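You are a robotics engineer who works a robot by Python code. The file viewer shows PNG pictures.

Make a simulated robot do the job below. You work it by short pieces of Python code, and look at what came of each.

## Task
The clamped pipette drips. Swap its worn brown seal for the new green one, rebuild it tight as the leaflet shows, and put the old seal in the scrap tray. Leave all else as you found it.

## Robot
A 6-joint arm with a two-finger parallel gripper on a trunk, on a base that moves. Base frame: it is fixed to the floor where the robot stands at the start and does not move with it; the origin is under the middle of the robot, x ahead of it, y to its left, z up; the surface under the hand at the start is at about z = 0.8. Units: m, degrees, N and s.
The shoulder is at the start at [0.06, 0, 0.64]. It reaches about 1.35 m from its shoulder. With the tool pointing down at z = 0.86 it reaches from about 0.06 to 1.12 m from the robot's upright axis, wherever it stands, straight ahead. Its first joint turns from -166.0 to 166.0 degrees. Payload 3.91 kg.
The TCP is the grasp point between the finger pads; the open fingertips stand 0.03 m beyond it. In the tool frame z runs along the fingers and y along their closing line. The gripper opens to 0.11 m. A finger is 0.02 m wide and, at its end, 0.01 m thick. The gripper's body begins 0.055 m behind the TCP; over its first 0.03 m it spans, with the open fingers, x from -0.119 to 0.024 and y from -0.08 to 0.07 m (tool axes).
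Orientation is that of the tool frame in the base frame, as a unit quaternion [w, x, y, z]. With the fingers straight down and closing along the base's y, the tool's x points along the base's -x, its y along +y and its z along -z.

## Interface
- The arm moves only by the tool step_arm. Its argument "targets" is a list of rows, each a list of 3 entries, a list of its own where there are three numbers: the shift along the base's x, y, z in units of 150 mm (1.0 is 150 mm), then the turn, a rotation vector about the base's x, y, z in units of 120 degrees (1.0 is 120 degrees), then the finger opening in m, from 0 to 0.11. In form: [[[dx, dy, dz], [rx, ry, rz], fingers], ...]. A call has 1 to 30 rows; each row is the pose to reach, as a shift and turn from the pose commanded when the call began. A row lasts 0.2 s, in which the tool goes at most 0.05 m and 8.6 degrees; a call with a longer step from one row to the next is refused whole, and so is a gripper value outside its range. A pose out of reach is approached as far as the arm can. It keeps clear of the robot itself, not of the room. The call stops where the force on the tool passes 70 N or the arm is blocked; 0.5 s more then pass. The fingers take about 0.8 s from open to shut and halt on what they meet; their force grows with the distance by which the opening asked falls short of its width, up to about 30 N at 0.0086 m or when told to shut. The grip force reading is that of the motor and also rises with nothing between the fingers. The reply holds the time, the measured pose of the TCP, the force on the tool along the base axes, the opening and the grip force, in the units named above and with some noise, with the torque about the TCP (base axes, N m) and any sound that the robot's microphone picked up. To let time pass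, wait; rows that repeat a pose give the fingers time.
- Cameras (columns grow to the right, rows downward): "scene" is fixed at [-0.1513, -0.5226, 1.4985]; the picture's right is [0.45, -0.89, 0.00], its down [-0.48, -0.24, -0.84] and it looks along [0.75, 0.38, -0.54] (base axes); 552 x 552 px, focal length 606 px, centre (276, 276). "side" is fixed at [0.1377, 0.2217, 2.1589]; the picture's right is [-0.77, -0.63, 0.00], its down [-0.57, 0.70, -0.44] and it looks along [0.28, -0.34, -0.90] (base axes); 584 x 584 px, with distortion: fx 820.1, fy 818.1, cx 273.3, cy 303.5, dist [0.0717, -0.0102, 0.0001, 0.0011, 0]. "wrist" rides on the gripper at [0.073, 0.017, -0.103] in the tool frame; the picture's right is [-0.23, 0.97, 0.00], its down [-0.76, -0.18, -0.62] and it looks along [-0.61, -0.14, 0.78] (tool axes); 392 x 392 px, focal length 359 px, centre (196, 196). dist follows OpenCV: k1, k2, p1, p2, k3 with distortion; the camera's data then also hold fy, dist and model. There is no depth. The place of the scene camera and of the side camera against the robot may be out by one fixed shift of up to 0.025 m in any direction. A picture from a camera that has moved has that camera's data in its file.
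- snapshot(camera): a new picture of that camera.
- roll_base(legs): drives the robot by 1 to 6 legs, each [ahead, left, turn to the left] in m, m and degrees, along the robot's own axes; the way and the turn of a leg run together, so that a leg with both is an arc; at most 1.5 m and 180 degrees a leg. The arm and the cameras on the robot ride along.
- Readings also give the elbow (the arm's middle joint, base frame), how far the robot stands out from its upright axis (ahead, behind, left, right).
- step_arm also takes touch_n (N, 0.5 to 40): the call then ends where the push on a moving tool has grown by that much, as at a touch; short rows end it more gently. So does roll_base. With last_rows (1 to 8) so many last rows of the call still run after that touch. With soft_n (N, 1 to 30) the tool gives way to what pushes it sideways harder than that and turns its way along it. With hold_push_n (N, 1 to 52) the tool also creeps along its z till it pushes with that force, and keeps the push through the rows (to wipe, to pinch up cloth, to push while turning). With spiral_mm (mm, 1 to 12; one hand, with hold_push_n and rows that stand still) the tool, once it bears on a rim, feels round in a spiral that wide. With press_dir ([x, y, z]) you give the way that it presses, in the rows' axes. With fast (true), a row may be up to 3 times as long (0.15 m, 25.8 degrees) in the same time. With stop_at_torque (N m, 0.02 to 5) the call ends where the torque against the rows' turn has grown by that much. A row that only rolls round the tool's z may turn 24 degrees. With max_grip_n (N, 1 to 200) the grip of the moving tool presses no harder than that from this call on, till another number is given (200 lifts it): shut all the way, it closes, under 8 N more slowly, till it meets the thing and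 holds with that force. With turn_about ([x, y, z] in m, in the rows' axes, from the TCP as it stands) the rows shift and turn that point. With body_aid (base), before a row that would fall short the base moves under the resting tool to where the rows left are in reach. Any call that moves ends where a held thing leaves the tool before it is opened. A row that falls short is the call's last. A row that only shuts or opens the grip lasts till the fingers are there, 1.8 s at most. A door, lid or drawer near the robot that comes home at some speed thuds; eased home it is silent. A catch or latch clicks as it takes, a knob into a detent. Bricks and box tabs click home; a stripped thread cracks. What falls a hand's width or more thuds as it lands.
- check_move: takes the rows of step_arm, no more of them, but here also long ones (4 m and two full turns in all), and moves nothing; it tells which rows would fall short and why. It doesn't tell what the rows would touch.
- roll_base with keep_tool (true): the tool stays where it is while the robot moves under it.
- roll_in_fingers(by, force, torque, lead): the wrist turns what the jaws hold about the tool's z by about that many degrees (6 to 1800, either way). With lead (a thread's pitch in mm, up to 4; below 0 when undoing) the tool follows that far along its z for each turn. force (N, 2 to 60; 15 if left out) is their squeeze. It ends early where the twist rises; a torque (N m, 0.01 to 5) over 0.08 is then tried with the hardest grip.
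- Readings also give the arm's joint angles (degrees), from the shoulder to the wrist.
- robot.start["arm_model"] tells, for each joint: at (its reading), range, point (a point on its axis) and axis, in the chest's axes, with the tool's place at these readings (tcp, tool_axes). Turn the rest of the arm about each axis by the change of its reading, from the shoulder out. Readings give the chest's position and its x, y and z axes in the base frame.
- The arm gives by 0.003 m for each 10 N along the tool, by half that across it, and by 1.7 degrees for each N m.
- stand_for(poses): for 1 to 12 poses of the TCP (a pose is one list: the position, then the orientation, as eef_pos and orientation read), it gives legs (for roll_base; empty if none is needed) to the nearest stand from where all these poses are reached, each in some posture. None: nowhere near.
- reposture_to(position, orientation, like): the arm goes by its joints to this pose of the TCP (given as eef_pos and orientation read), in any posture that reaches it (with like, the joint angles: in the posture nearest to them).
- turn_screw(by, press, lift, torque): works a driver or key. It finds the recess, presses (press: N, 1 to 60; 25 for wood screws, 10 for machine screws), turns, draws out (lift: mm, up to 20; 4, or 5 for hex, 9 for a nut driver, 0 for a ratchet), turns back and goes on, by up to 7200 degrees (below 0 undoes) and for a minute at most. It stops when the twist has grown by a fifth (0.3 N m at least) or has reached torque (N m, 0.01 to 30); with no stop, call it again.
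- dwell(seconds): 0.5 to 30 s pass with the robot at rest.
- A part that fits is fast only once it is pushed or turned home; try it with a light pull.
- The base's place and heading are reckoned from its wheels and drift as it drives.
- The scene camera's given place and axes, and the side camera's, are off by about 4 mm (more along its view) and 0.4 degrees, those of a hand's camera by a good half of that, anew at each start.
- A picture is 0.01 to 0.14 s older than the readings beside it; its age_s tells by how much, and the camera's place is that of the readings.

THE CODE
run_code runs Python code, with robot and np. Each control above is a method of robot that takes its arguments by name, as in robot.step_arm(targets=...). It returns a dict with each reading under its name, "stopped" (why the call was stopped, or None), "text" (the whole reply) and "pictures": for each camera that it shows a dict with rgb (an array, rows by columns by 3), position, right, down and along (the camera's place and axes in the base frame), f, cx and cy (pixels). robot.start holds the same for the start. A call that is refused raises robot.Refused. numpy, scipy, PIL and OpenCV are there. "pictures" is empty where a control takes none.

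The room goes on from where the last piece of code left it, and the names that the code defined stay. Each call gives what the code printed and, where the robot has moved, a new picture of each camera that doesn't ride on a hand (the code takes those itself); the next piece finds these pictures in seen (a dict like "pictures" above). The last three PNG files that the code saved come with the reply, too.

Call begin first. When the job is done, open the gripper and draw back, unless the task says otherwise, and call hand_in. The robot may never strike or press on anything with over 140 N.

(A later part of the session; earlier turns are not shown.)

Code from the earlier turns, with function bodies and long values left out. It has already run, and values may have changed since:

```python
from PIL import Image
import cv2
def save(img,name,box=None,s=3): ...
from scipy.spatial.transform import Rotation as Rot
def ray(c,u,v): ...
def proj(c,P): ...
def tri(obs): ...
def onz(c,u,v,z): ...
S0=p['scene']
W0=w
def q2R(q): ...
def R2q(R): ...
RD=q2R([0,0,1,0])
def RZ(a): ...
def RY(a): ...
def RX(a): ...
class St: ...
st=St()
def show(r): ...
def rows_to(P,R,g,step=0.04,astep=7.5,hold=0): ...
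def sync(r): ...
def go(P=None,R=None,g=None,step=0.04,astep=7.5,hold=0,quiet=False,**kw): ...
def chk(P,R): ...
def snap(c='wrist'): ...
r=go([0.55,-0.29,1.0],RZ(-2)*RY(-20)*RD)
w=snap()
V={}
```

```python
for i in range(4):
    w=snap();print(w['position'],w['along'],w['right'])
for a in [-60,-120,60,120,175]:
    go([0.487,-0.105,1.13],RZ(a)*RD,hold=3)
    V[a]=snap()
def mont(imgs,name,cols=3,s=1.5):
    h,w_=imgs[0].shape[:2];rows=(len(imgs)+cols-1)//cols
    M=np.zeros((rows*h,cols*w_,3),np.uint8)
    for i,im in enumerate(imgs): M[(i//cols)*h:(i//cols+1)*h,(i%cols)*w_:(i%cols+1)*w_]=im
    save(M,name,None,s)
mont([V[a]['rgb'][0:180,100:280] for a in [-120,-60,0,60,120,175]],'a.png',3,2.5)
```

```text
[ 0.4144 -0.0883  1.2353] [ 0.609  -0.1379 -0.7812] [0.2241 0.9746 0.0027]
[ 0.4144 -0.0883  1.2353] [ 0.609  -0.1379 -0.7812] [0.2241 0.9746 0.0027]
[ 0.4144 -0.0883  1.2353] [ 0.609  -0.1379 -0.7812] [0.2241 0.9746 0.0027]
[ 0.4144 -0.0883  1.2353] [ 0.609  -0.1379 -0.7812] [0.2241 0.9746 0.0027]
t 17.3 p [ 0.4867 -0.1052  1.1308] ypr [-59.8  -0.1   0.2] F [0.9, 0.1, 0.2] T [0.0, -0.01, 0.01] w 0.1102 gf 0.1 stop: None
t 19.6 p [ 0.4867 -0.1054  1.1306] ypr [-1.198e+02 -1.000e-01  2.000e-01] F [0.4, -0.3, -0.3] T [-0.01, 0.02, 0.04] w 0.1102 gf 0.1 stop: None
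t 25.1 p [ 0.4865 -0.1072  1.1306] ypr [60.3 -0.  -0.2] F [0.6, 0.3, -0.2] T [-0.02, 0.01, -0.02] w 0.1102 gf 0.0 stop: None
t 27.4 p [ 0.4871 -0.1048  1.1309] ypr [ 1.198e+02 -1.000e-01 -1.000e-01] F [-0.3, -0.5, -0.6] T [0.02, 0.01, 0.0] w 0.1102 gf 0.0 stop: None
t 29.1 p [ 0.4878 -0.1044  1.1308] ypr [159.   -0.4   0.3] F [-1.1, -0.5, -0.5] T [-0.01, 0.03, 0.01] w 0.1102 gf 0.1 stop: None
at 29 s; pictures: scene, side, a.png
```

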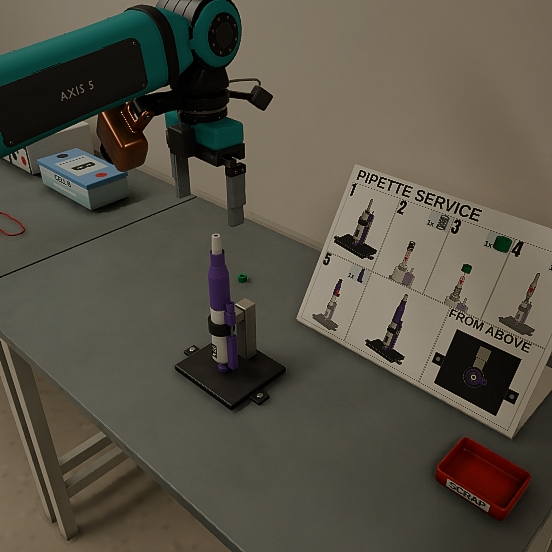

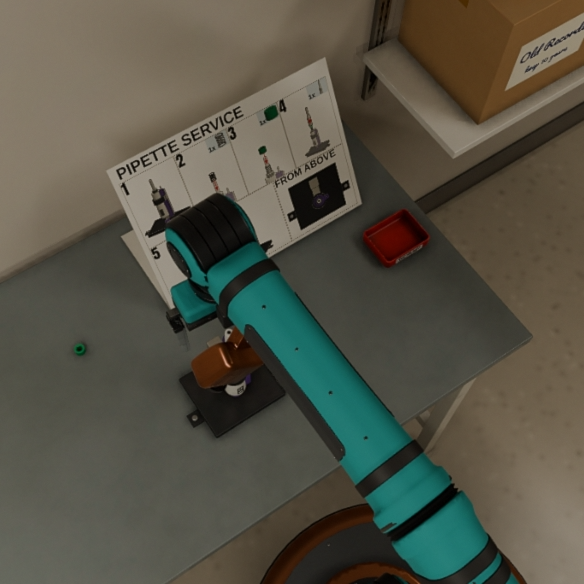

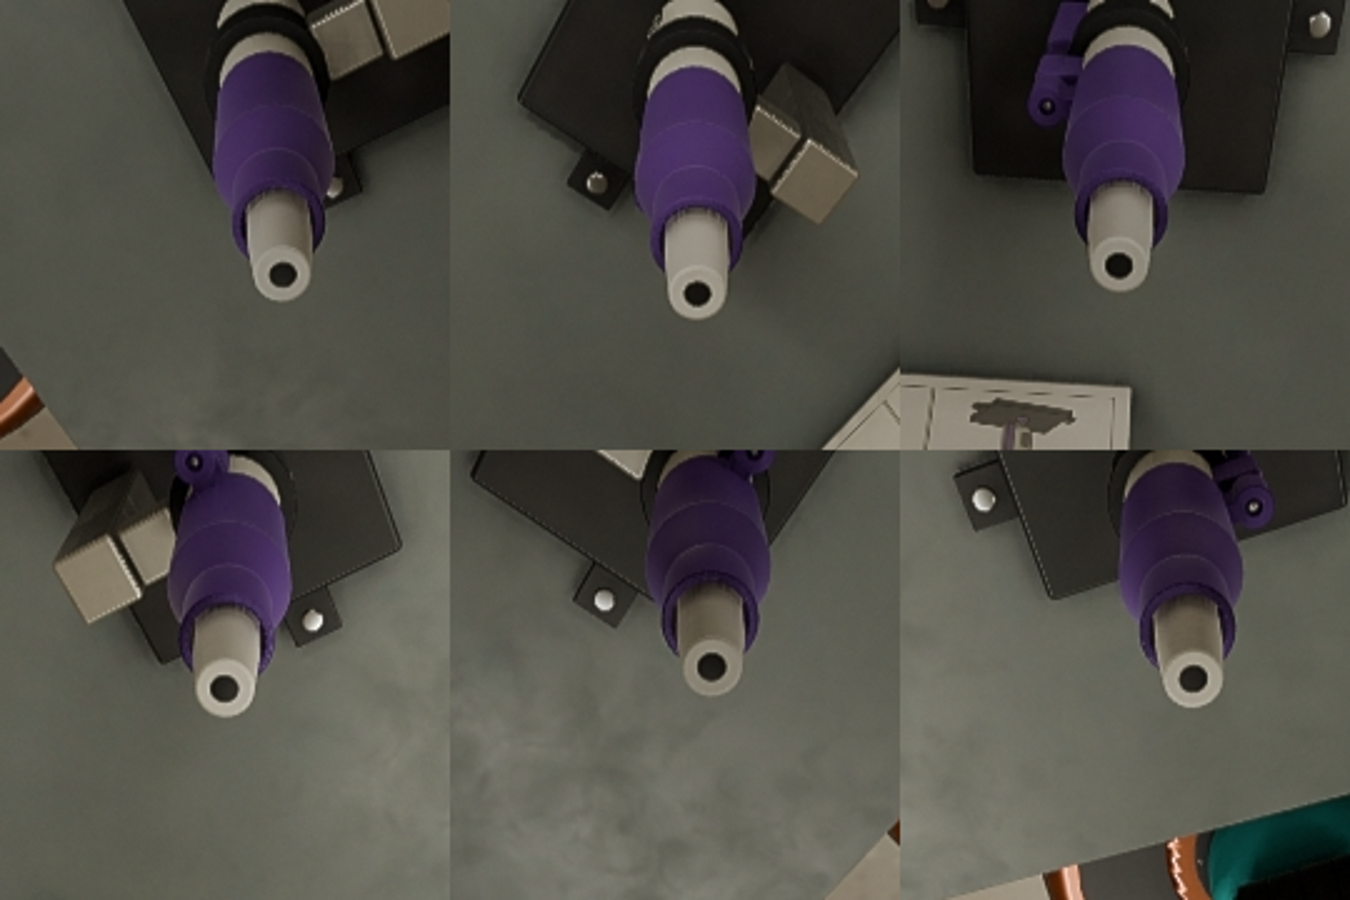

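```python
print(st.r['text'])
def blob(c,u,v,r=9,dark=True):
    g=c['rgb'].astype(float).mean(2)
    for it in range(3):
        yy,xx=np.mgrid[:g.shape[0],:g.shape[1]]
        m=(xx-u)**2+(yy-v)**2<=r*r
        lo,hi=np.percentile(g[m],5),np.percentile(g[m],90)
        wt=np.clip(((hi-g) if dark else (g-lo))/(hi-lo)*2-0.5,0,1)*m
        u,v=(wt*xx).sum()/wt.sum(),(wt*yy).sum()/wt.sum()
    return u+0.5,v+0.5
guess={-120:(283/2.5+100,274/2.5),-60:((697-450)/2.5+100,293/2.5),0:((1119-900)/2.5+100,264/2.5),60:(224/2.5+100,(688-450)/2.5),120:((711-450)/2.5+100,(667-450)/2.5),175:((1192-900)/2.5+100,(679-450)/2.5)}
obs=[(V[a],*blob(V[a],*guess[a])) for a in guess]
print([(round(o[1],1),round(o[2],1)) for o in obs])
print(tri(obs))
pin={0:((1047-900)/2.5+100,106/2.5),60:(195/2.5+100,(461-450)/2.5),175:((1253-900)/2.5+100,(507-450)/2.5),120:((757-450)/2.5+100,(454-450)/2.5)}
print(tri([(V[a],*pin[a]) for a in pin]))
b1={0:((1320-900)/2.5+100,23/2.5),60:(314/2.5+100,(621-450)/2.5),120:((604-450)/2.5+100,(600-450)/2.5),175:((983-900)/2.5+100,(499-450)/2.5)}
print(tri([(V[a],*b1[a]) for a in b1]))
```

```text
clock: 29.1
eef_pos: [0.4878, -0.1044, 1.1308]
orientation: [0.002, 0.983, -0.182, -0.004]
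contact_force: [-1.1, -0.5, -0.5]
wrist_torque: [-0.01, 0.03, 0.01]
gripper_width: 0.1102
gripper_force: 0.1
joint angles: [13.6, -14.0, 0.0, 97.1, -0.1, 97.2, -172.7]
elbow: [-0.0377, 0.0232, 1.2286]
out of reach, approached as far as the arm can: row 7 (row 7: joint 6 at its end (1 is at the shoulder); short by 0.003 m and 9.0 degrees)
joints allow a turn about the tool's z of: [340.0, 0.0]
robot x, y, heading: [-0.0042, 0.0027, 0.1]
stands out: [0.577, 0.305, 0.305, 0.305]
chest position: [0.0604, -0.0007, 0.6394]
chest axes: [[1.0, 0.0, -0.0018], [0.0, 1.0, 0.0002], [0.0018, -0.0002, 1.0]]
[(np.float64(213.3), np.float64(110.0)), (np.float64(199.0), np.float64(117.6)), (np.float64(187.6), np.float64(106.3)), (np.float64(189.7), np.float64(95.5)), (np.float64(204.7), np.float64(86.8)), (np.float64(217.4), np.float64(91.6))]
(array([ 0.48823282, -0.11296998,  1.06582249]), [array([-4.9, -1.1]), array([-6.8, -0.1]), array([-7.4, -0.2]), array([-5.4,  1.1]), array([-5.6, -0.8]), array([-7.1,  2.9])])
(array([ 0.47976268, -0.13416405,  0.96106178]), [array([-5.2, -2.7]), array([-2.4, -0.2]), array([-4.6,  4.6]), array([-3.2, -0.8])])
(array([ 0.50971355, -0.03472284,  0.81532842]), [array([-3.4, -1.9]), array([-1.9, -0.7]), array([-1.4,  0.2]), array([-3.2,  3.1])])
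at 29 s; pictures: none, as the robot has not moved
```

```python
sync(st.r)
go([0.488,-0.113,1.13],RZ(90)*RD,hold=2)
for i in range(5):
    r=robot.dwell(seconds=0.5);print(r['eef_pos'],r['orientation'],r['joint angles'])
```

```text
t 31.6 p [ 0.4877 -0.1116  1.1301] ypr [89.8  0.3 -0. ] F [0.6, -0.4, 0.1] T [-0.01, -0.02, 0.01] w 0.1102 gf 0.0 stop: None
[0.4876, -0.1115, 1.13] [-0.002, -0.706, 0.708, -0.002] [14.5, -14.0, 0.0, 97.2, -0.4, 96.7, -104.4]
[0.4876, -0.1115, 1.1301] [-0.002, -0.706, 0.708, -0.002] [14.5, -14.0, 0.0, 97.2, -0.4, 96.7, -104.4]
[0.4876, -0.1115, 1.13] [-0.002, -0.706, 0.708, -0.002] [14.5, -14.0, 0.0, 97.2, -0.4, 96.7, -104.4]
[0.4876, -0.1115, 1.13] [-0.002, -0.706, 0.708, -0.002] [14.5, -14.1, 0.0, 97.2, -0.4, 96.7, -104.4]
[0.4876, -0.1115, 1.13] [-0.002, -0.706, 0.708, -0.002] [14.5, -14.1, 0.0, 97.2, -0.4, 96.7, -104.4]
at 34 s; pictures: scene, side
```

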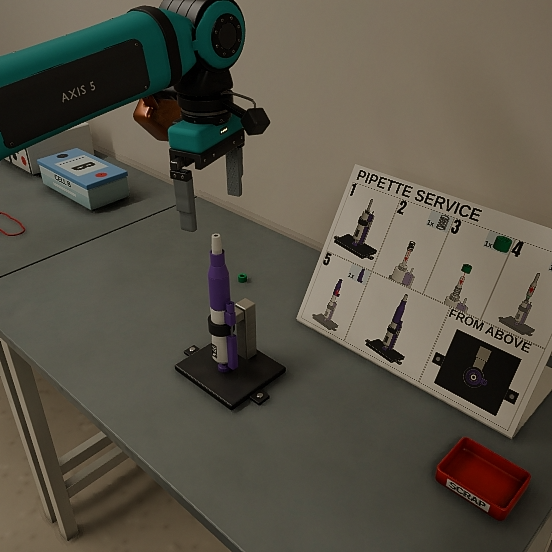

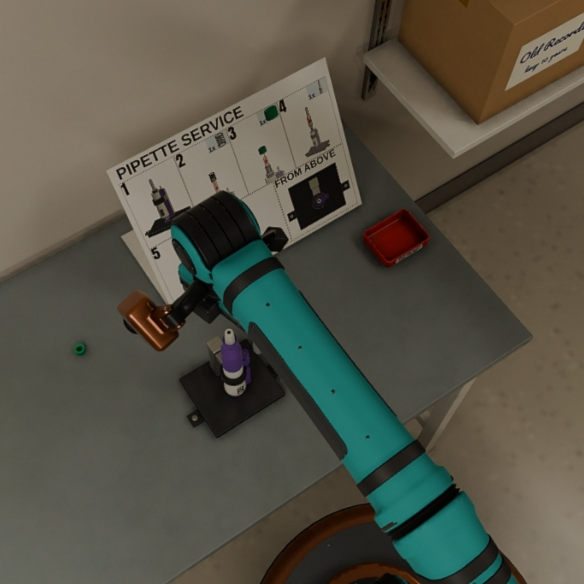

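```python
np.set_printoptions(suppress=True,precision=4,linewidth=160)
T=np.array([0.4882,-0.113,1.066])
CV=[]
def snapr():
    c=snap();c['tcp']=np.array(st.r['eef_pos']);c['R']=q2R(st.r['orientation']);return c
plan=[(90,(0,0,0.064)),(90,(0,0,0.02)),(90,(-0.07,0.03,0.12)),(45,(-0.03,-0.03,0.06)),(0,(0,0,0.02)),(0,(-0.05,0.0,0.06)),(0,(-0.08,0.05,0.13)),(0,(-0.08,-0.04,0.13)),(-45,(-0.03,0.03,0.07)),(-90,(0,0,0.064)),(-90,(0,0,0.02)),(-90,(-0.08,0,0.13)),(-160,(0,0,0.06)),(-160,(0,0,0.02))]
for a,o in plan:
    P=T+RZ(a).apply(o)
    if st.p[2]<T[2]+0.055: go([st.p[0],st.p[1],T[2]+0.06],quiet=True)
    if o[2]<0.055: go([P[0],P[1],T[2]+0.06],RZ(a)*RD,quiet=True)
    r=go(P,RZ(a)*RD,hold=3,quiet=True)
    if 'out of reach' in r['text'] or r['stopped']: print(r['text']);break
    CV.append(snapr())
go([T[0],T[1],T[2]+0.064],quiet=True)
go(None,RZ(-20)*RD)
ims=[]
for c in CV:
    im=c['rgb'].copy();u,v=proj(c,T);cv2.circle(im,(int(u+6),int(v)),12,(255,0,0),1);ims.append(im)
mont(ims,'a.png',4,1)
```

```text
t 64.1 p [ 0.4862 -0.1118  1.131 ] ypr [-20.3   0.3  -0.3] F [0.4, 0.3, 0.5] T [0.01, 0.01, -0.04] w 0.1102 gf 0.0 stop: None
at 64 s; pictures: scene, side, a.png
```

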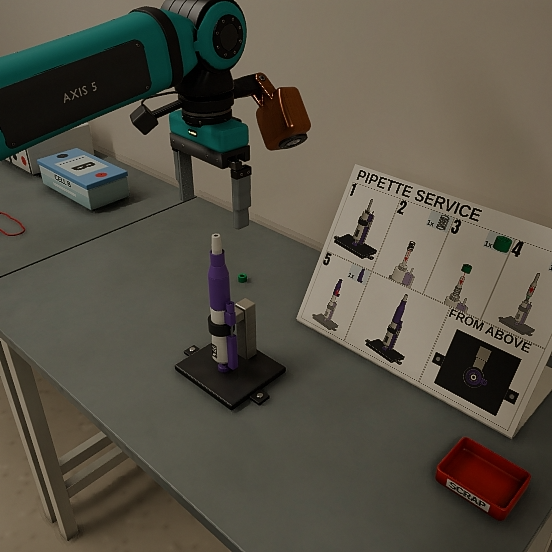

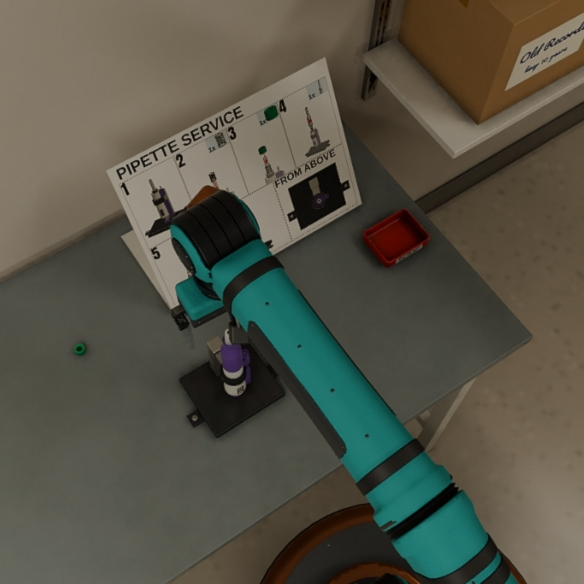

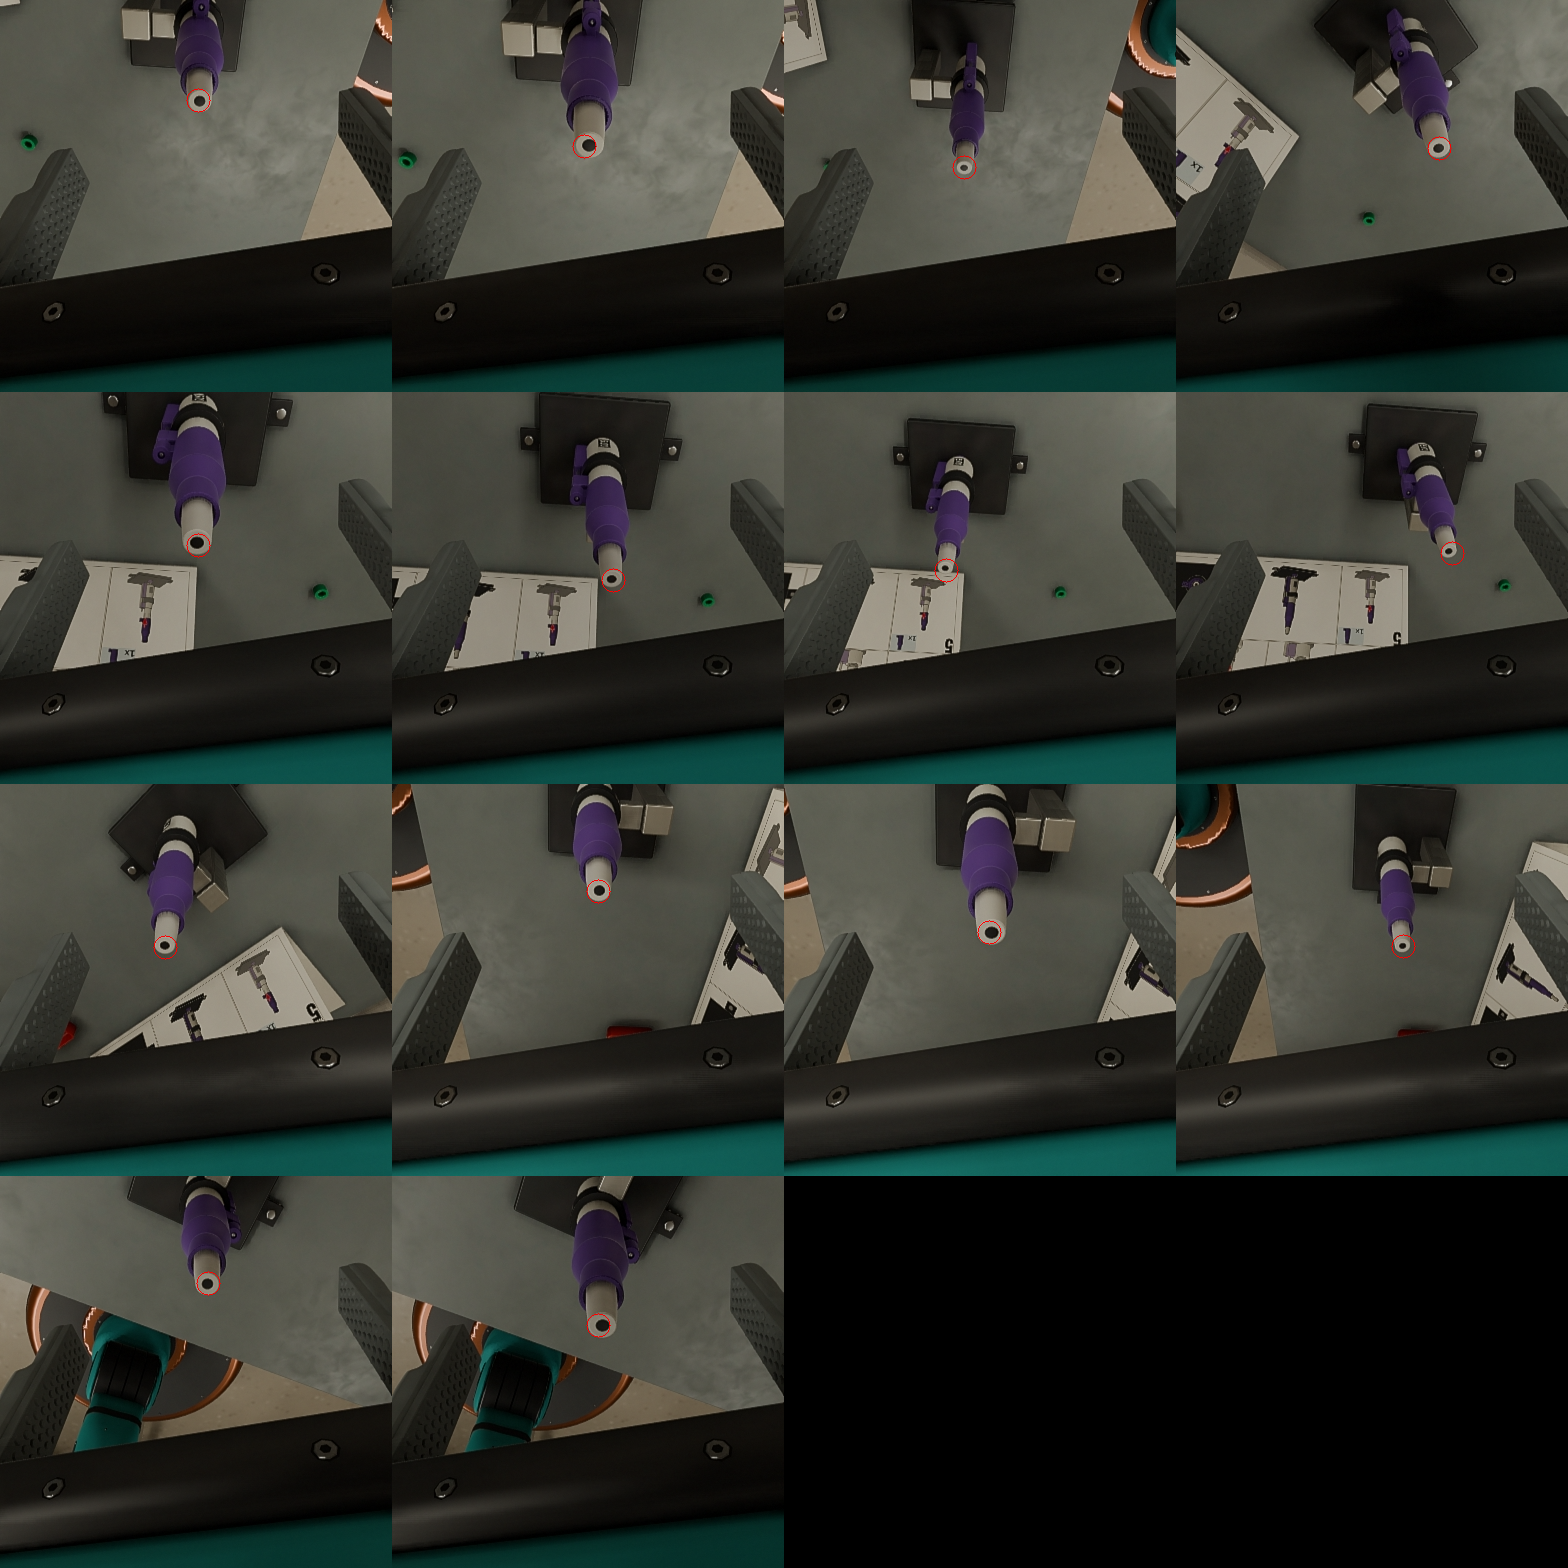

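```python
from scipy.optimize import least_squares
def corr(c,x):
    M=np.stack([c['right'],c['down'],c['along']],1)
    U,_,Vt=np.linalg.svd(M);M=U@Vt
    M2=M@Rot.from_rotvec(x[:3]).as_matrix()
    d=dict(c);d['position']=c['position']+M@x[3:6];d['right'],d['down'],d['along']=M2.T;return d
O=[] # (cam,id,u,v)
for o in obs: O.append((o[0],0,o[1],o[2]))
for c in CV:
    u,v=proj(c,T);dist=np.linalg.norm(c['position']-T)
    u,v=blob(c,u+5.5,v-0.5,r=9*0.185/dist);O.append((c,0,u,v))
def green(c,u,v,r=14):
    im=c['rgb'].astype(float);yy,xx=np.mgrid[:392,:392]
    m=((xx-u)**2+(yy-v)**2<r*r)&(im[...,1]>1.5*im[...,0]+5)
    return xx[m].mean()+.5,yy[m].mean()+.5,m.sum()
G=np.array([0.748,0.0,0.815])
for c in [W0,V[0]]+[CV[i] for i in [0,1,3,4,5,6,7]]:
    u,v=proj(c,G)
    gu,gv,n=green(c,u,v,25);print(round(gu,1),round(gv,1),n);O.append((c,1,gu,gv))
for a in b1: O.append((V[a],2,*b1[a]))
for i,(u,v) in {4:(282,414-392),5:(673-392,451-392),6:(1021-784,465-392),7:(1479-1176,453-392)}.items(): O.append((CV[i],2,*blob(CV[i],u,v,5,False)))
for i,(u,v) in {4:(113,401-392),5:(528-392,440-392),6:(900-784,457-392),7:(1356-1176,443-392),12:(271,1215-1176),13:(670-392,1226-1176)}.items(): O.append((CV[i],3,*blob(CV[i],u,v,5,False)))
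P0=np.array([T,G,[0.51,-0.035,0.815],[0.462,-0.19,0.815]])
def res(x):
    Ps=x[6:].reshape(-1,3);out=[]
    for c,i,u,v in O: out+=list((proj(corr(c,x),Ps[i])-[u,v])*(1 if i==0 else 0.5))
    return np.r_[out,x[:3]/0.005*0.5,x[3:6]/0.003*0.5]
s=least_squares(res,np.r_[np.zeros(6),P0.ravel()],loss='soft_l1',x_scale=0.001)
print(np.degrees(s.x[:3]),s.x[3:6]);print(s.x[6:].reshape(-1,3));print(np.round(s.fun[:-6].reshape(-1,2),1).T)
XC=s.x[:6]
```

```text
92.7 175.2 148
307.7 178.7 160
29.2 142.8 198
15.5 160.3 231
193.0 219.1 127
320.8 200.1 188
315.8 208.4 146
276.5 200.5 108
328.7 193.4 115
[ 0.0294 -0.0991 -0.1345] [-0.0029 -0.0013 -0.0009]
[[ 0.4881 -0.1131  1.0624]
 [ 0.7508  0.0001  0.8057]
 [ 0.5123 -0.0336  0.8038]
 [ 0.463  -0.1917  0.8079]]
[[ 1.2 -0.8 -0.9  1.5  1.5 -0.4  0.1 -2.4 -0.9  0.2  2.8  0.7 -0.3 -0.   0.7 -0.3 -0.6 -0.9  2.1 -2.6 -0.1 -0.1  0.3 -0.4 -0.1  0.5  0.3 -0.1  0.2 -0.1 -0.1
   0.3 -0.1  0.2  0.1 -0.   0.2 -0.  -0.1 -0.3  0.   0.4 -0.8]
 [-0.5  0.  -0.2  1.1 -0.3  3.5 -0.7 -0.5 -1.  -1.1  1.8 -0.1  1.2 -0.1  0.7  0.9 -0.5  0.   0.  -0.4  0.4 -0.2 -0.2 -0.1 -0.5  0.  -0.2  0.1  0.2  0.  -0.1
  -0.6  0.3  0.2 -0.2  0.   0.1  0.4 -0.3  0.  -0.   0.  -0.1]]
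at 64 s; pictures: none, as the robot has not moved
```

```python
T=s.x[6:9].copy();G=s.x[9:12].copy()
def C(c): return corr(c,XC)
def snapc():
    c=snapr();return C(c)
def overlay(c,circles,name,box,sc=5,pts=(),flip=False):
    im=np.array(Image.fromarray(c['rgb'][box[1]:box[3],box[0]:box[2]]).resize(((box[2]-box[0])*sc,(box[3]-box[1])*sc),Image.BICUBIC))
    im=np.clip(255*(im/255.)**0.7,0,255).astype(np.uint8).copy()
    for (x,y,z,r) in circles:
        for t in np.linspace(0,2*np.pi,48,endpoint=False):
            u,v=(proj(c,[x+r*np.cos(t),y+r*np.sin(t),z])-box[:2])*sc
            cv2.circle(im,(int(u),int(v)),1,(255,255,0),-1)
    for P in pts:
        u,v=(proj(c,P)-box[:2])*sc;cv2.drawMarker(im,(int(u),int(v)),(255,0,0),cv2.MARKER_CROSS,9,1)
    if name: Image.fromarray(im).save(name)
    return im
A=T[:2]
i1=overlay(C(CV[5]),[],None,(150,20,270,210),6,pts=[[*A,z] for z in np.arange(1.06,0.89,-0.01)])
i2=overlay(C(CV[10]),[],None,(150,0,270,190),6,pts=[[*A,z] for z in np.arange(1.06,0.89,-0.01)])
Image.fromarray(np.hstack([i1,i2])).save('a.png')
print(tri([(C(V[a]),*pin[a]) for a in pin]))
```

```text
(array([ 0.4815, -0.1353,  0.9541]), [array([-0.2, -0.2]), array([0.4, 1. ]), array([-0.4,  1.6]), array([-0.3, -2.5])])
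at 64 s; pictures: a.png
```

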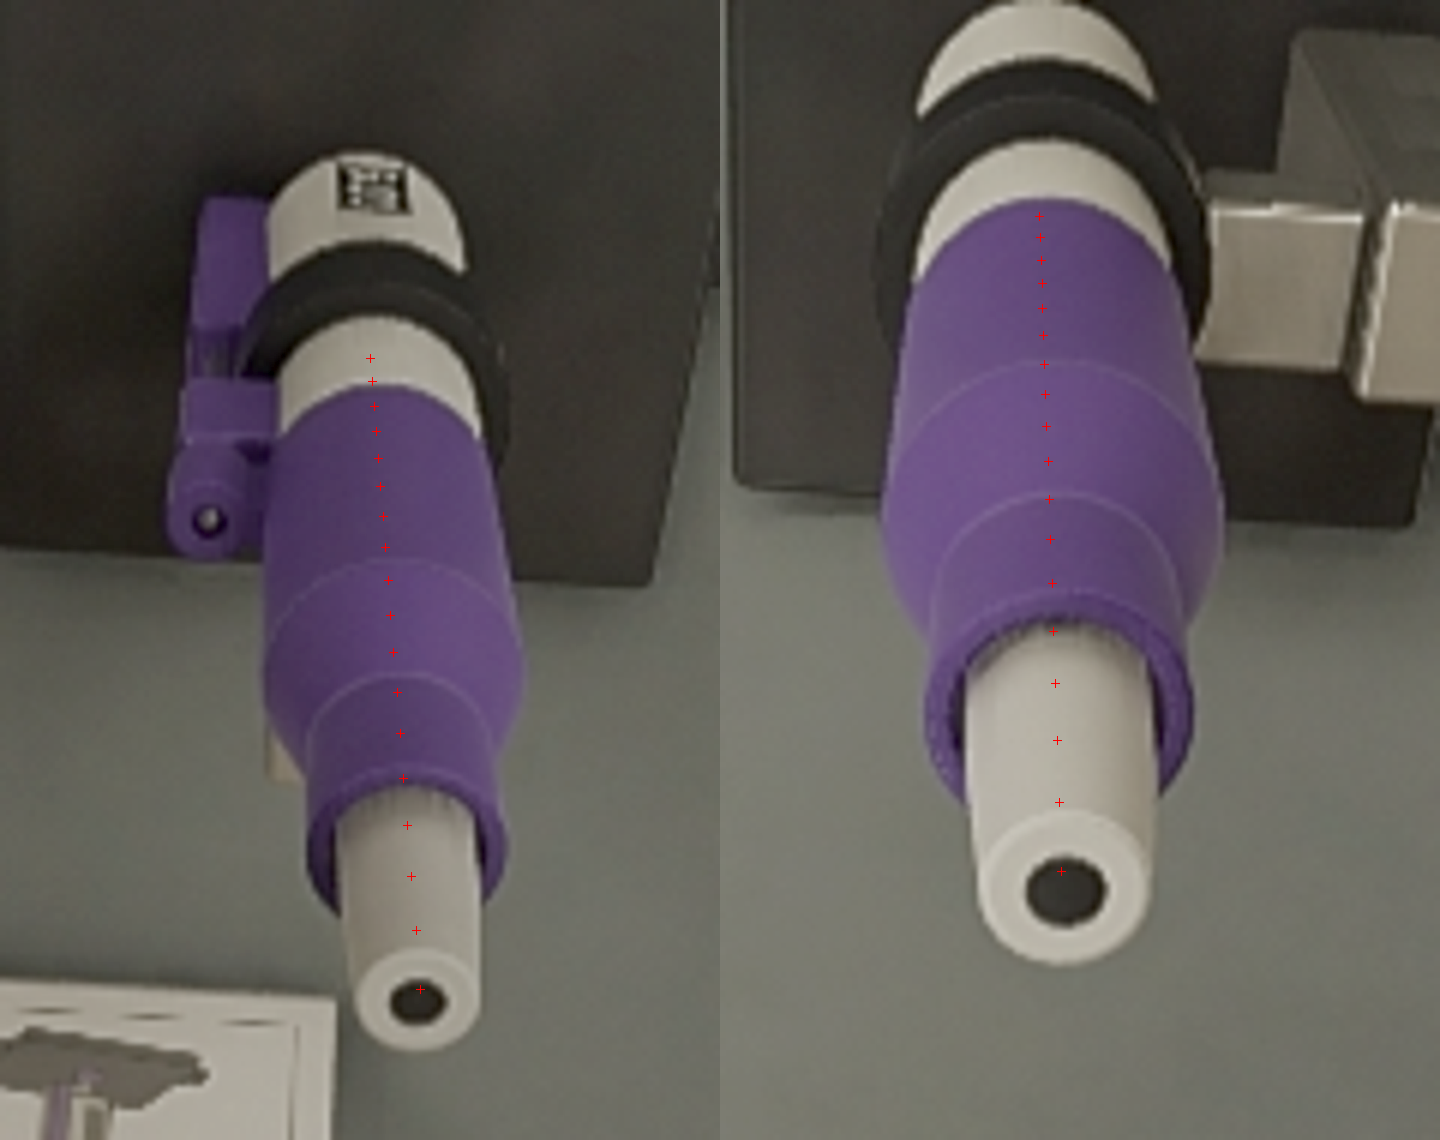

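```python
def fitcirc(c,pts,A,x0=(1.0,0.01)):
    def f(x):
        out=[]
        for u,v in pts:
            P=onz(c,u,v,x[0]);out.append(np.hypot(*(P[:2]-A))-x[1])
        return out
    s=least_squares(f,x0,x_scale=0.001);return s.x,np.round(s.fun*1000,1)
c=C(CV[10]);f2=lambda L:[((u-720)/6+150,v/6) for u,v in L]
for n,L in dict(tip=[(977,885),(1152,885),(1065,965),(1063,808)],top=[(924,720),(1194,715),(1055,590)],c1=[(1048,493),(945,560),(1160,555)],c2=[(1045,359),(885,500),(1222,500),(930,405),(1160,410)],bot=[(1043,197),(925,265),(1165,262)],clamp=[(1040,137),(918,250),(1168,235)]).items():
    print(n,fitcirc(c,f2(L),A))
c=C(CV[5]);f1=lambda L:[((u)/6+150,v/6+20) for u,v in L]
for n,L in dict(tip=[(355,1000),(482,1000),(417,1052),(416,946)],top=[(306,855),(508,850),(402,768)],c1=[(396,673),(320,712),(475,712)],c2=[(388,557),(263,675),(523,665),(290,608),(485,600)],bot=[(377,384),(285,430),(470,425)]).items():
    print(n,fitcirc(c,f1(L),A))
print(tri([(C(CV[5]),*f1([(209,518)])[0])]+[(C(V[a]),*pin[a]) for a in pin]))
```

```text
tip (array([1.0624, 0.0062]), array([-0.2,  0. ,  0.1,  0.1]))
top (array([1.0363, 0.0107]), array([-0.2,  0.2,  0. ]))
c1 (array([1.0155, 0.0103]), array([-0.,  0., -0.]))
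c2 (array([0.9988, 0.0157]), array([ 0.2, -0.2,  0.3,  0.4, -0.8]))
bot (array([0.9451, 0.0161]), array([ 0. , -0.1,  0. ]))
clamp (array([1.192 , 0.0771]), array([-0.,  0.,  0.]))
tip (array([1.0617, 0.0063]), array([ 0.2, -0.4,  0.2,  0.1]))
top (array([1.0358, 0.0107]), array([ 0.4, -0.3, -0. ]))
c1 (array([1.0137, 0.01  ]), array([-0.1,  0.6, -0.5]))
c2 (array([0.9967, 0.0155]), array([ 0.4,  0.5, -0.2,  0.3, -1. ]))
bot (array([0.9428, 0.016 ]), array([-0.1,  0.5, -0.4]))
(array([ 0.4814, -0.1354,  0.9541]), [array([0.7, 0.1]), array([-0.4, -0.3]), array([0.4, 0.8]), array([-0.2,  1.6]), array([-0.2, -2.7])])
at 64 s; pictures: none, as the robot has not moved
```

```python
def meas(r=None):
    r=r or st.r;return np.array(r['eef_pos']),q2R(r['orientation'])
def settle(P,R=None,tol=0.0004,n=4,quiet=False,**kw):
    P=np.array(P,float);R=R if R is not None else st.R
    go(P,R,hold=2,quiet=True,**kw)
    for i in range(n):
        if st.r['stopped']:break
        p_,R_=meas();e=P-p_;er=(R*R_.inv()).as_rotvec(degrees=True)
        if np.linalg.norm(e)<tol and np.linalg.norm(er[:2])<0.2 and abs(er[2])<0.4:break
        go(st.p+0.8*e,Rot.from_rotvec(0.8*er,degrees=True)*st.R,hold=2,quiet=True,**kw)
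    if not quiet: show(st.r)
def tool2w(c,P): return c['tcp']+c['R'].apply(P)
YAW=-17;R0=RZ(YAW)*RD
go([*A,1.11],R0,g=0.04,hold=3)
settle([*A,1.11],R0)
c=snapc();wd=st.r['gripper_width']
pts=[tool2w(c,[sx*0.01,sy*wd/2,0.03]) for sx in(-1,1) for sy in(-1,1)]+[tool2w(c,[0,0,1.11-T[2]])]
overlay(c,[(*T,0.006)],'a.png',(100,40,300,260),5,pts=pts)
print(onz(S0,0,335,0.82),onz(S0,240,552,0.82))
```

```text
t 65.0 p [ 0.4887 -0.1126  1.1092] ypr [-17.1   0.4  -0.2] F [0.1, 0.0, 0.3] T [-0.01, -0.02, -0.02] w 0.0403 gf 0.1 stop: None
t 68.5 p [ 0.4881 -0.1141  1.11  ] ypr [-17.1   0.3   0.2] F [0.5, 0.4, -0.1] T [0.03, 0.01, 0.03] w 0.0403 gf 0.0 stop: None
[0.3913 0.3088 0.82  ] [ 0.219 -0.286  0.82 ]
at 69 s; pictures: scene, side, a.png
```

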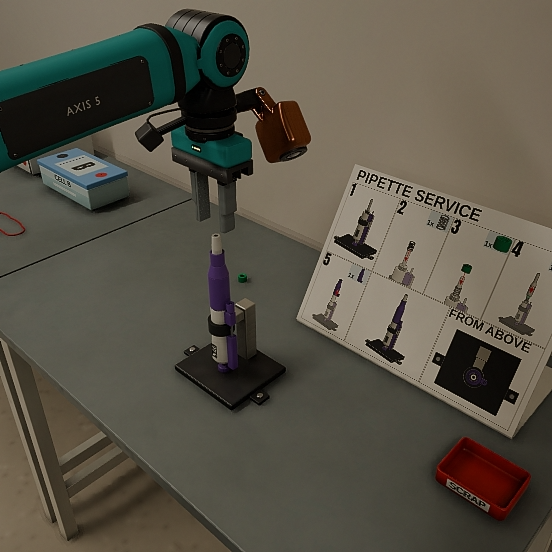

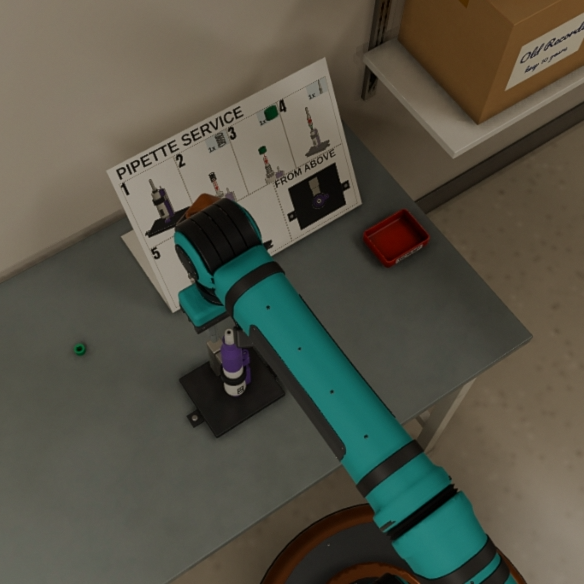

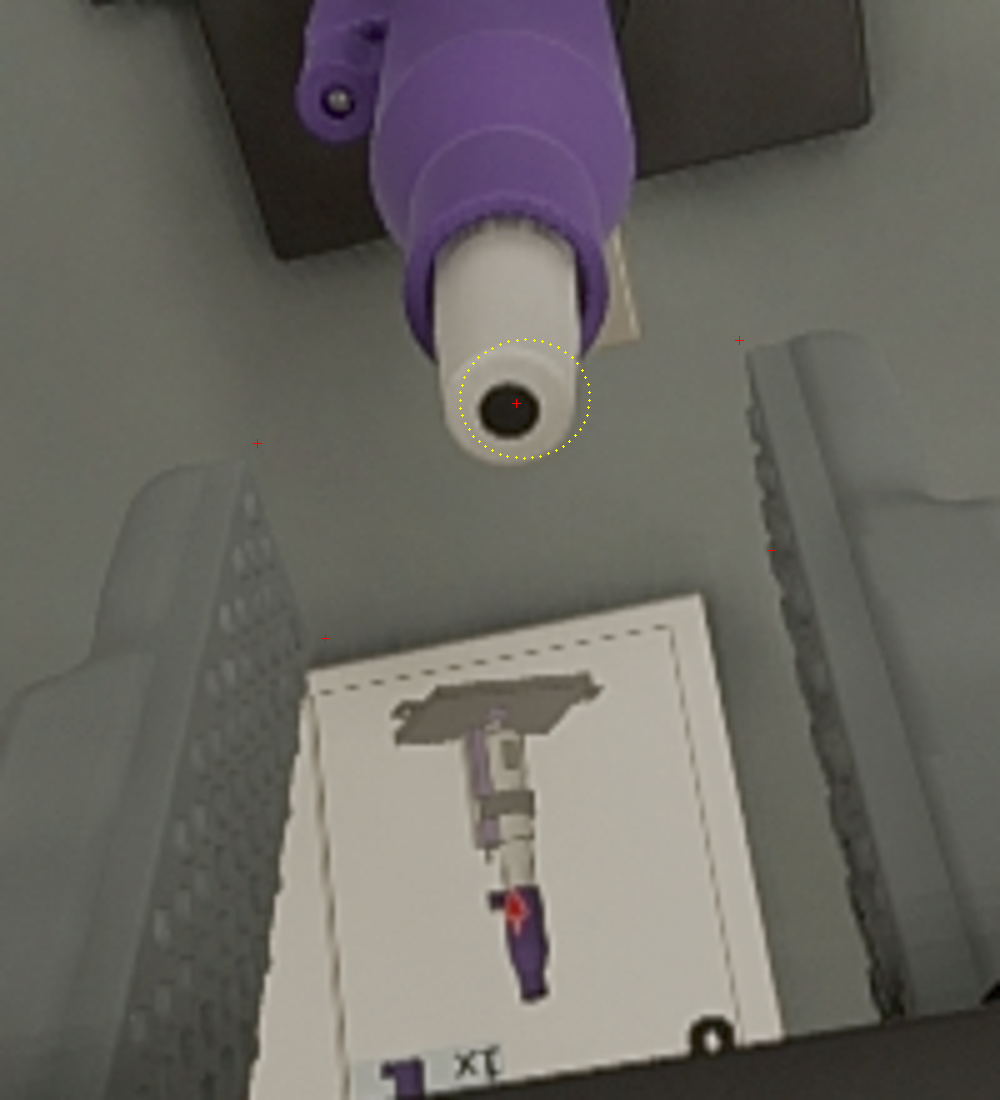

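```python
def dotoff(c,z,P=None):
    P=[*A,z] if P is None else P
    u,v=proj(c,P);d=np.linalg.norm(c['position']-P)
    u,v=blob(c,u,v,r=10*0.185/d)
    Q=onz(c,u,v,z);zax=c['R'].apply([0,0,1]);ax=c['tcp']+zax*(z-c['tcp'][2])/zax[2]
    return Q,Q-ax
go([st.p[0],st.p[1],1.046],step=0.01,hold=2)
c=snapc();print(dotoff(c,T[2]))
overlay(c,[(*T,0.006)],'a.png',(100,20,300,260),4,pts=[tool2w(c,[0,0,c['tcp'][2]-T[2]])])
print(st.p,(st.R*RD.inv()).as_euler('ZYX',degrees=True))
```

```text
t 70.4 p [ 0.4874 -0.1119  1.0457] ypr [-17.1   0.3   0.2] F [1.2, 0.2, -0.9] T [0.01, 0.03, 0.01] w 0.0403 gf 0.1 stop: None
(array([ 0.4885, -0.1129,  1.0624]), array([ 0.001 , -0.0009,  0.    ]))
[ 0.4891 -0.1143  1.046 ] [-16.932   -0.323    0.3263]
at 70 s; pictures: scene, side, a.png
```

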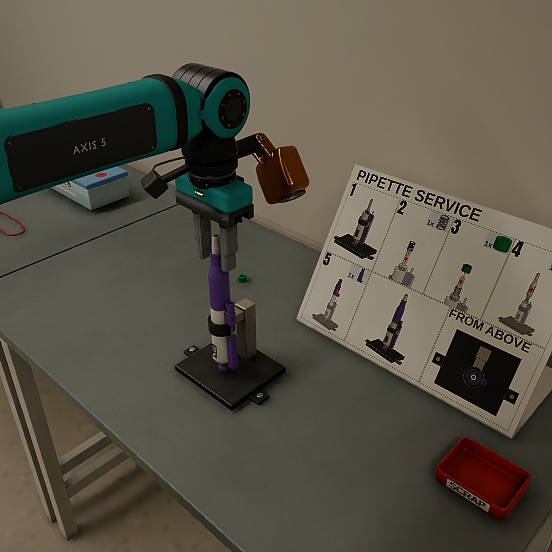

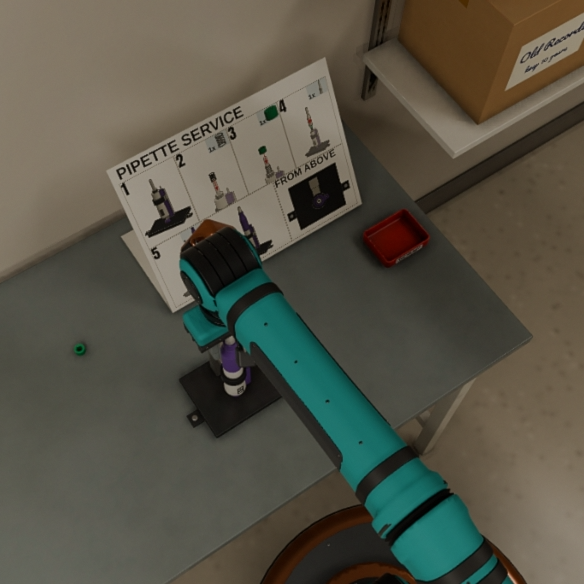

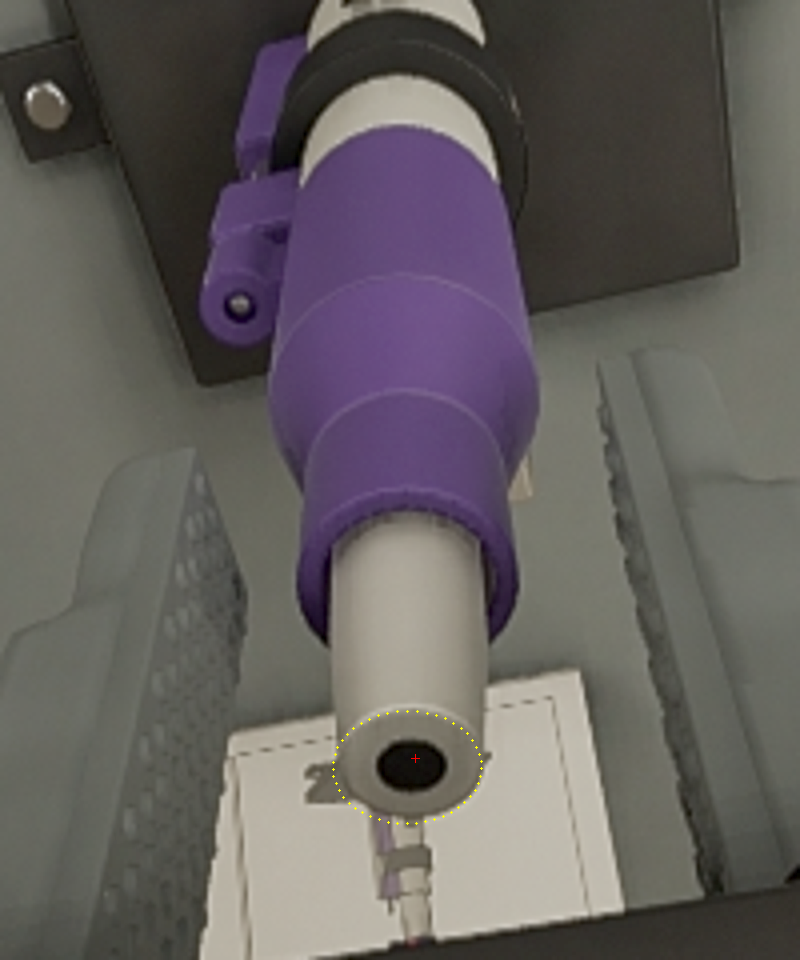

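```python
go(st.p+[0.0008,-0.0004,0],hold=2)
c=snapc();print(dotoff(c,T[2]))
SL0=c
go(g=0.0,hold=4)
print(st.r['text'])
c=snapc();SL1=c
overlay(c,[],'a.png',(100,20,300,260),4,pts=[tool2w(c,[0,0,c['tcp'][2]-T[2]])])
```

```text
t 71.1 p [ 0.488  -0.1133  1.0477] ypr [-17.1   0.3   0.2] F [-1.2, 0.4, -0.2] T [0.0, 0.02, 0.0] w 0.0403 gf 0.1 stop: None
(array([ 0.4878, -0.1134,  1.0624]), array([-0.0002, -0.    ,  0.    ]))
t 72.7 p [ 0.488  -0.112   1.0454] ypr [-17.2  -0.    0.5] F [0.5, -1.5, 0.5] T [-0.02, -0.01, -0.01] w 0.0204 gf 30.1 stop: None
   >> heard: pop
clock: 72.7
eef_pos: [0.488, -0.112, 1.0454]
orientation: [0.001, 0.15, 0.989, 0.004]
contact_force: [0.5, -1.5, 0.5]
mean force: [0.11, -0.6, 0.02]
wrist_torque: [-0.02, -0.01, -0.01]
gripper_width: 0.0204
gripper_force: 30.1
joint angles: [15.1, -14.9, 0.0, 106.8, 0.5, 88.0, 2.1]
elbow: [-0.0454, 0.0284, 1.2238]
joints allow a turn about the tool's z of: [170.0, -170.0]
robot x, y, heading: [-0.0042, 0.0027, 0.1]
stands out: [0.605, 0.305, 0.305, 0.305]
chest position: [0.0603, -0.0007, 0.6394]
chest axes: [[1.0, 0.0, -0.0017], [0.0, 1.0, 0.0002], [0.0017, -0.0002, 1.0]]
heard: pop
at 73 s; pictures: scene, side, a.png
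```

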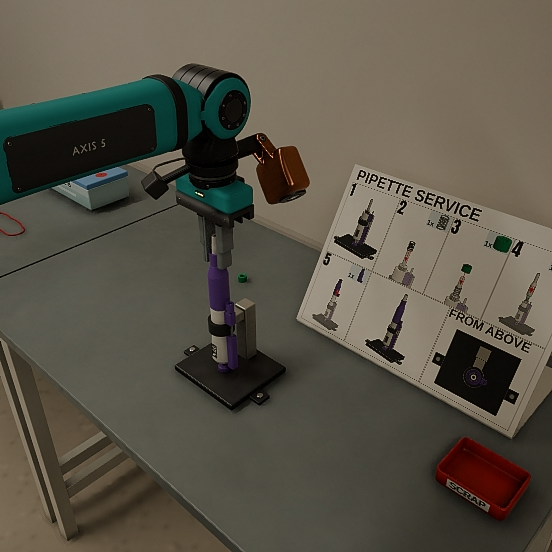

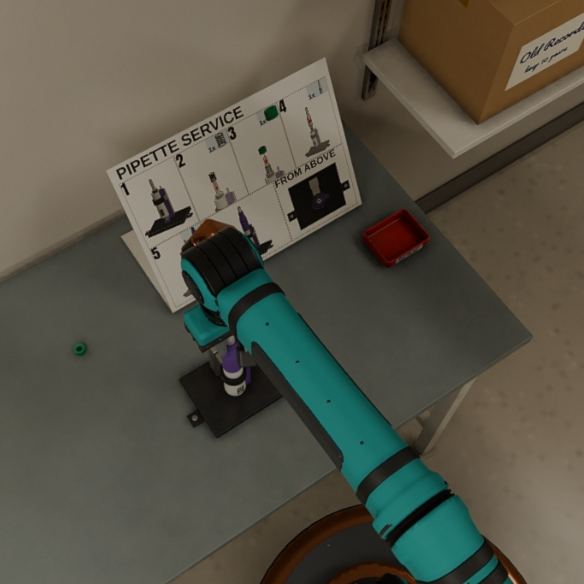

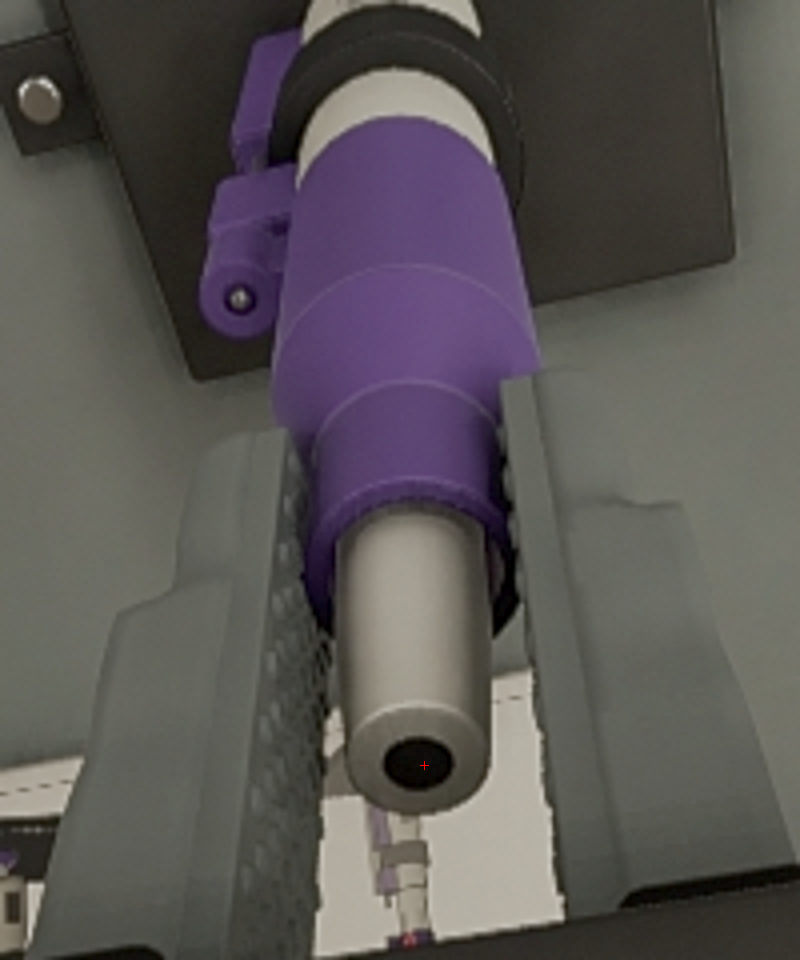

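```python
SLP=st.p.copy();SLR=st.R;SLM=meas()
go(st.p+[0,0,0.006],step=0.001,touch_n=25)
go(st.p+[0,0,0.016],step=0.002,touch_n=25)
c=snapc();SL2=c
overlay(c,[],'a.png',(100,0,300,240),4)
```

```text
t 74.2 p [ 0.4872 -0.1136  1.0514] ypr [-17.2  -0.    0.6] F [0.0, 0.2, -0.7] T [0.0, -0.02, 0.02] w 0.0204 gf 29.9 stop: None
t 76.4 p [ 0.4889 -0.1144  1.069 ] ypr [-17.2   0.1   0.6] F [-0.1, 0.2, 0.0] T [-0.02, 0.04, -0.03] w 0.0204 gf 29.5 stop: None
at 76 s; pictures: scene, side, a.png
```

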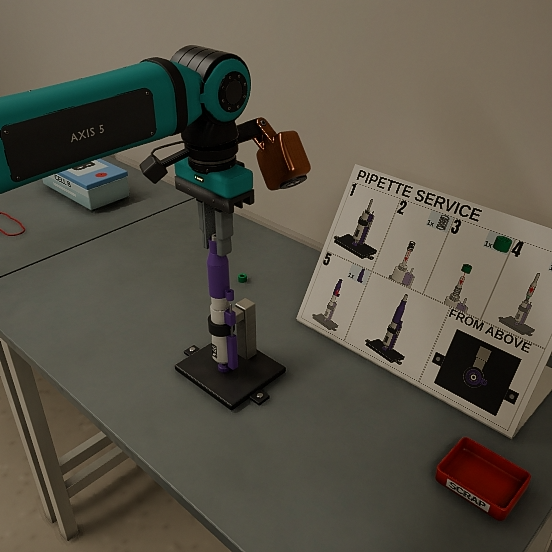

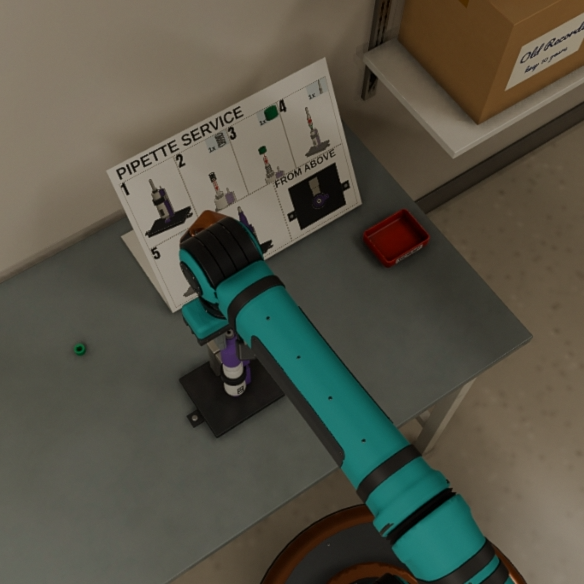

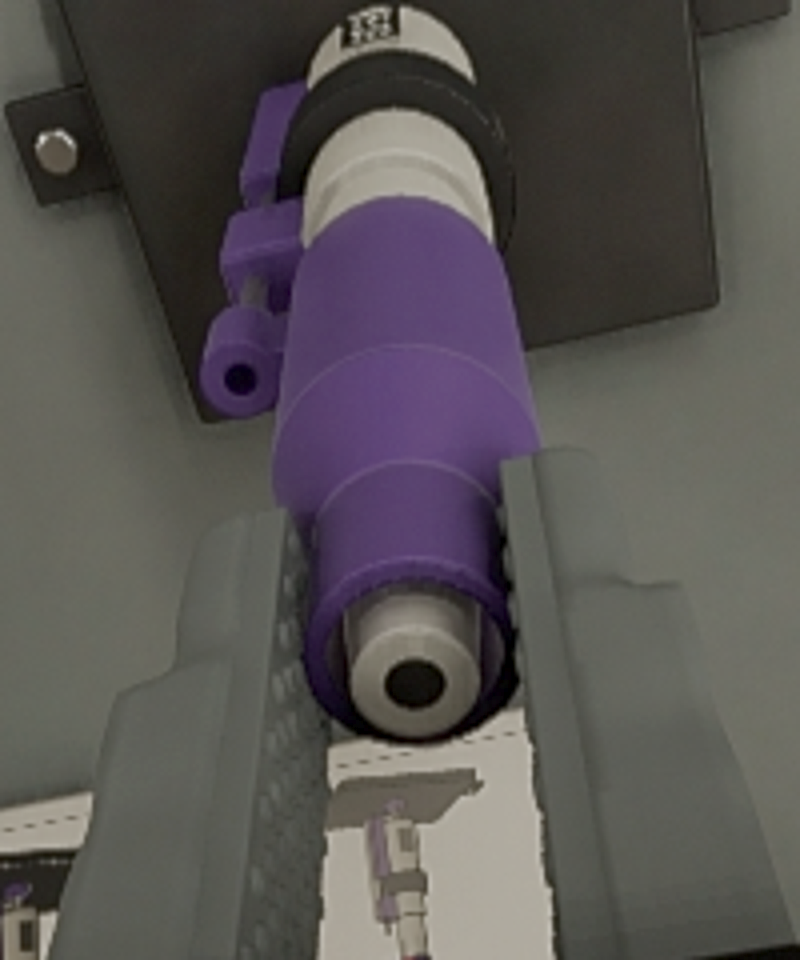

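```python
go([st.p[0],st.p[1],1.12],step=0.005,touch_n=8)
SL3=snapc()
go([st.p[0],st.p[1],1.195],step=0.008,touch_n=8)
SL4=snapc()
mont([SL3['rgb'][0:240,100:300],SL4['rgb'][0:240,100:300]],'a.png',2,3)
```

```text
t 79.2 p [ 0.4886 -0.1142  1.1205] ypr [-17.2   0.1   0.6] F [0.9, 0.0, -0.4] T [0.02, 0.0, 0.0] w 0.0204 gf 29.7 stop: None
t 82.8 p [ 0.4881 -0.113   1.1956] ypr [-17.2  -0.    0.5] F [0.0, 0.7, -0.5] T [0.01, -0.02, -0.02] w 0.0204 gf 29.9 stop: None
at 83 s; pictures: scene, side, a.png
```

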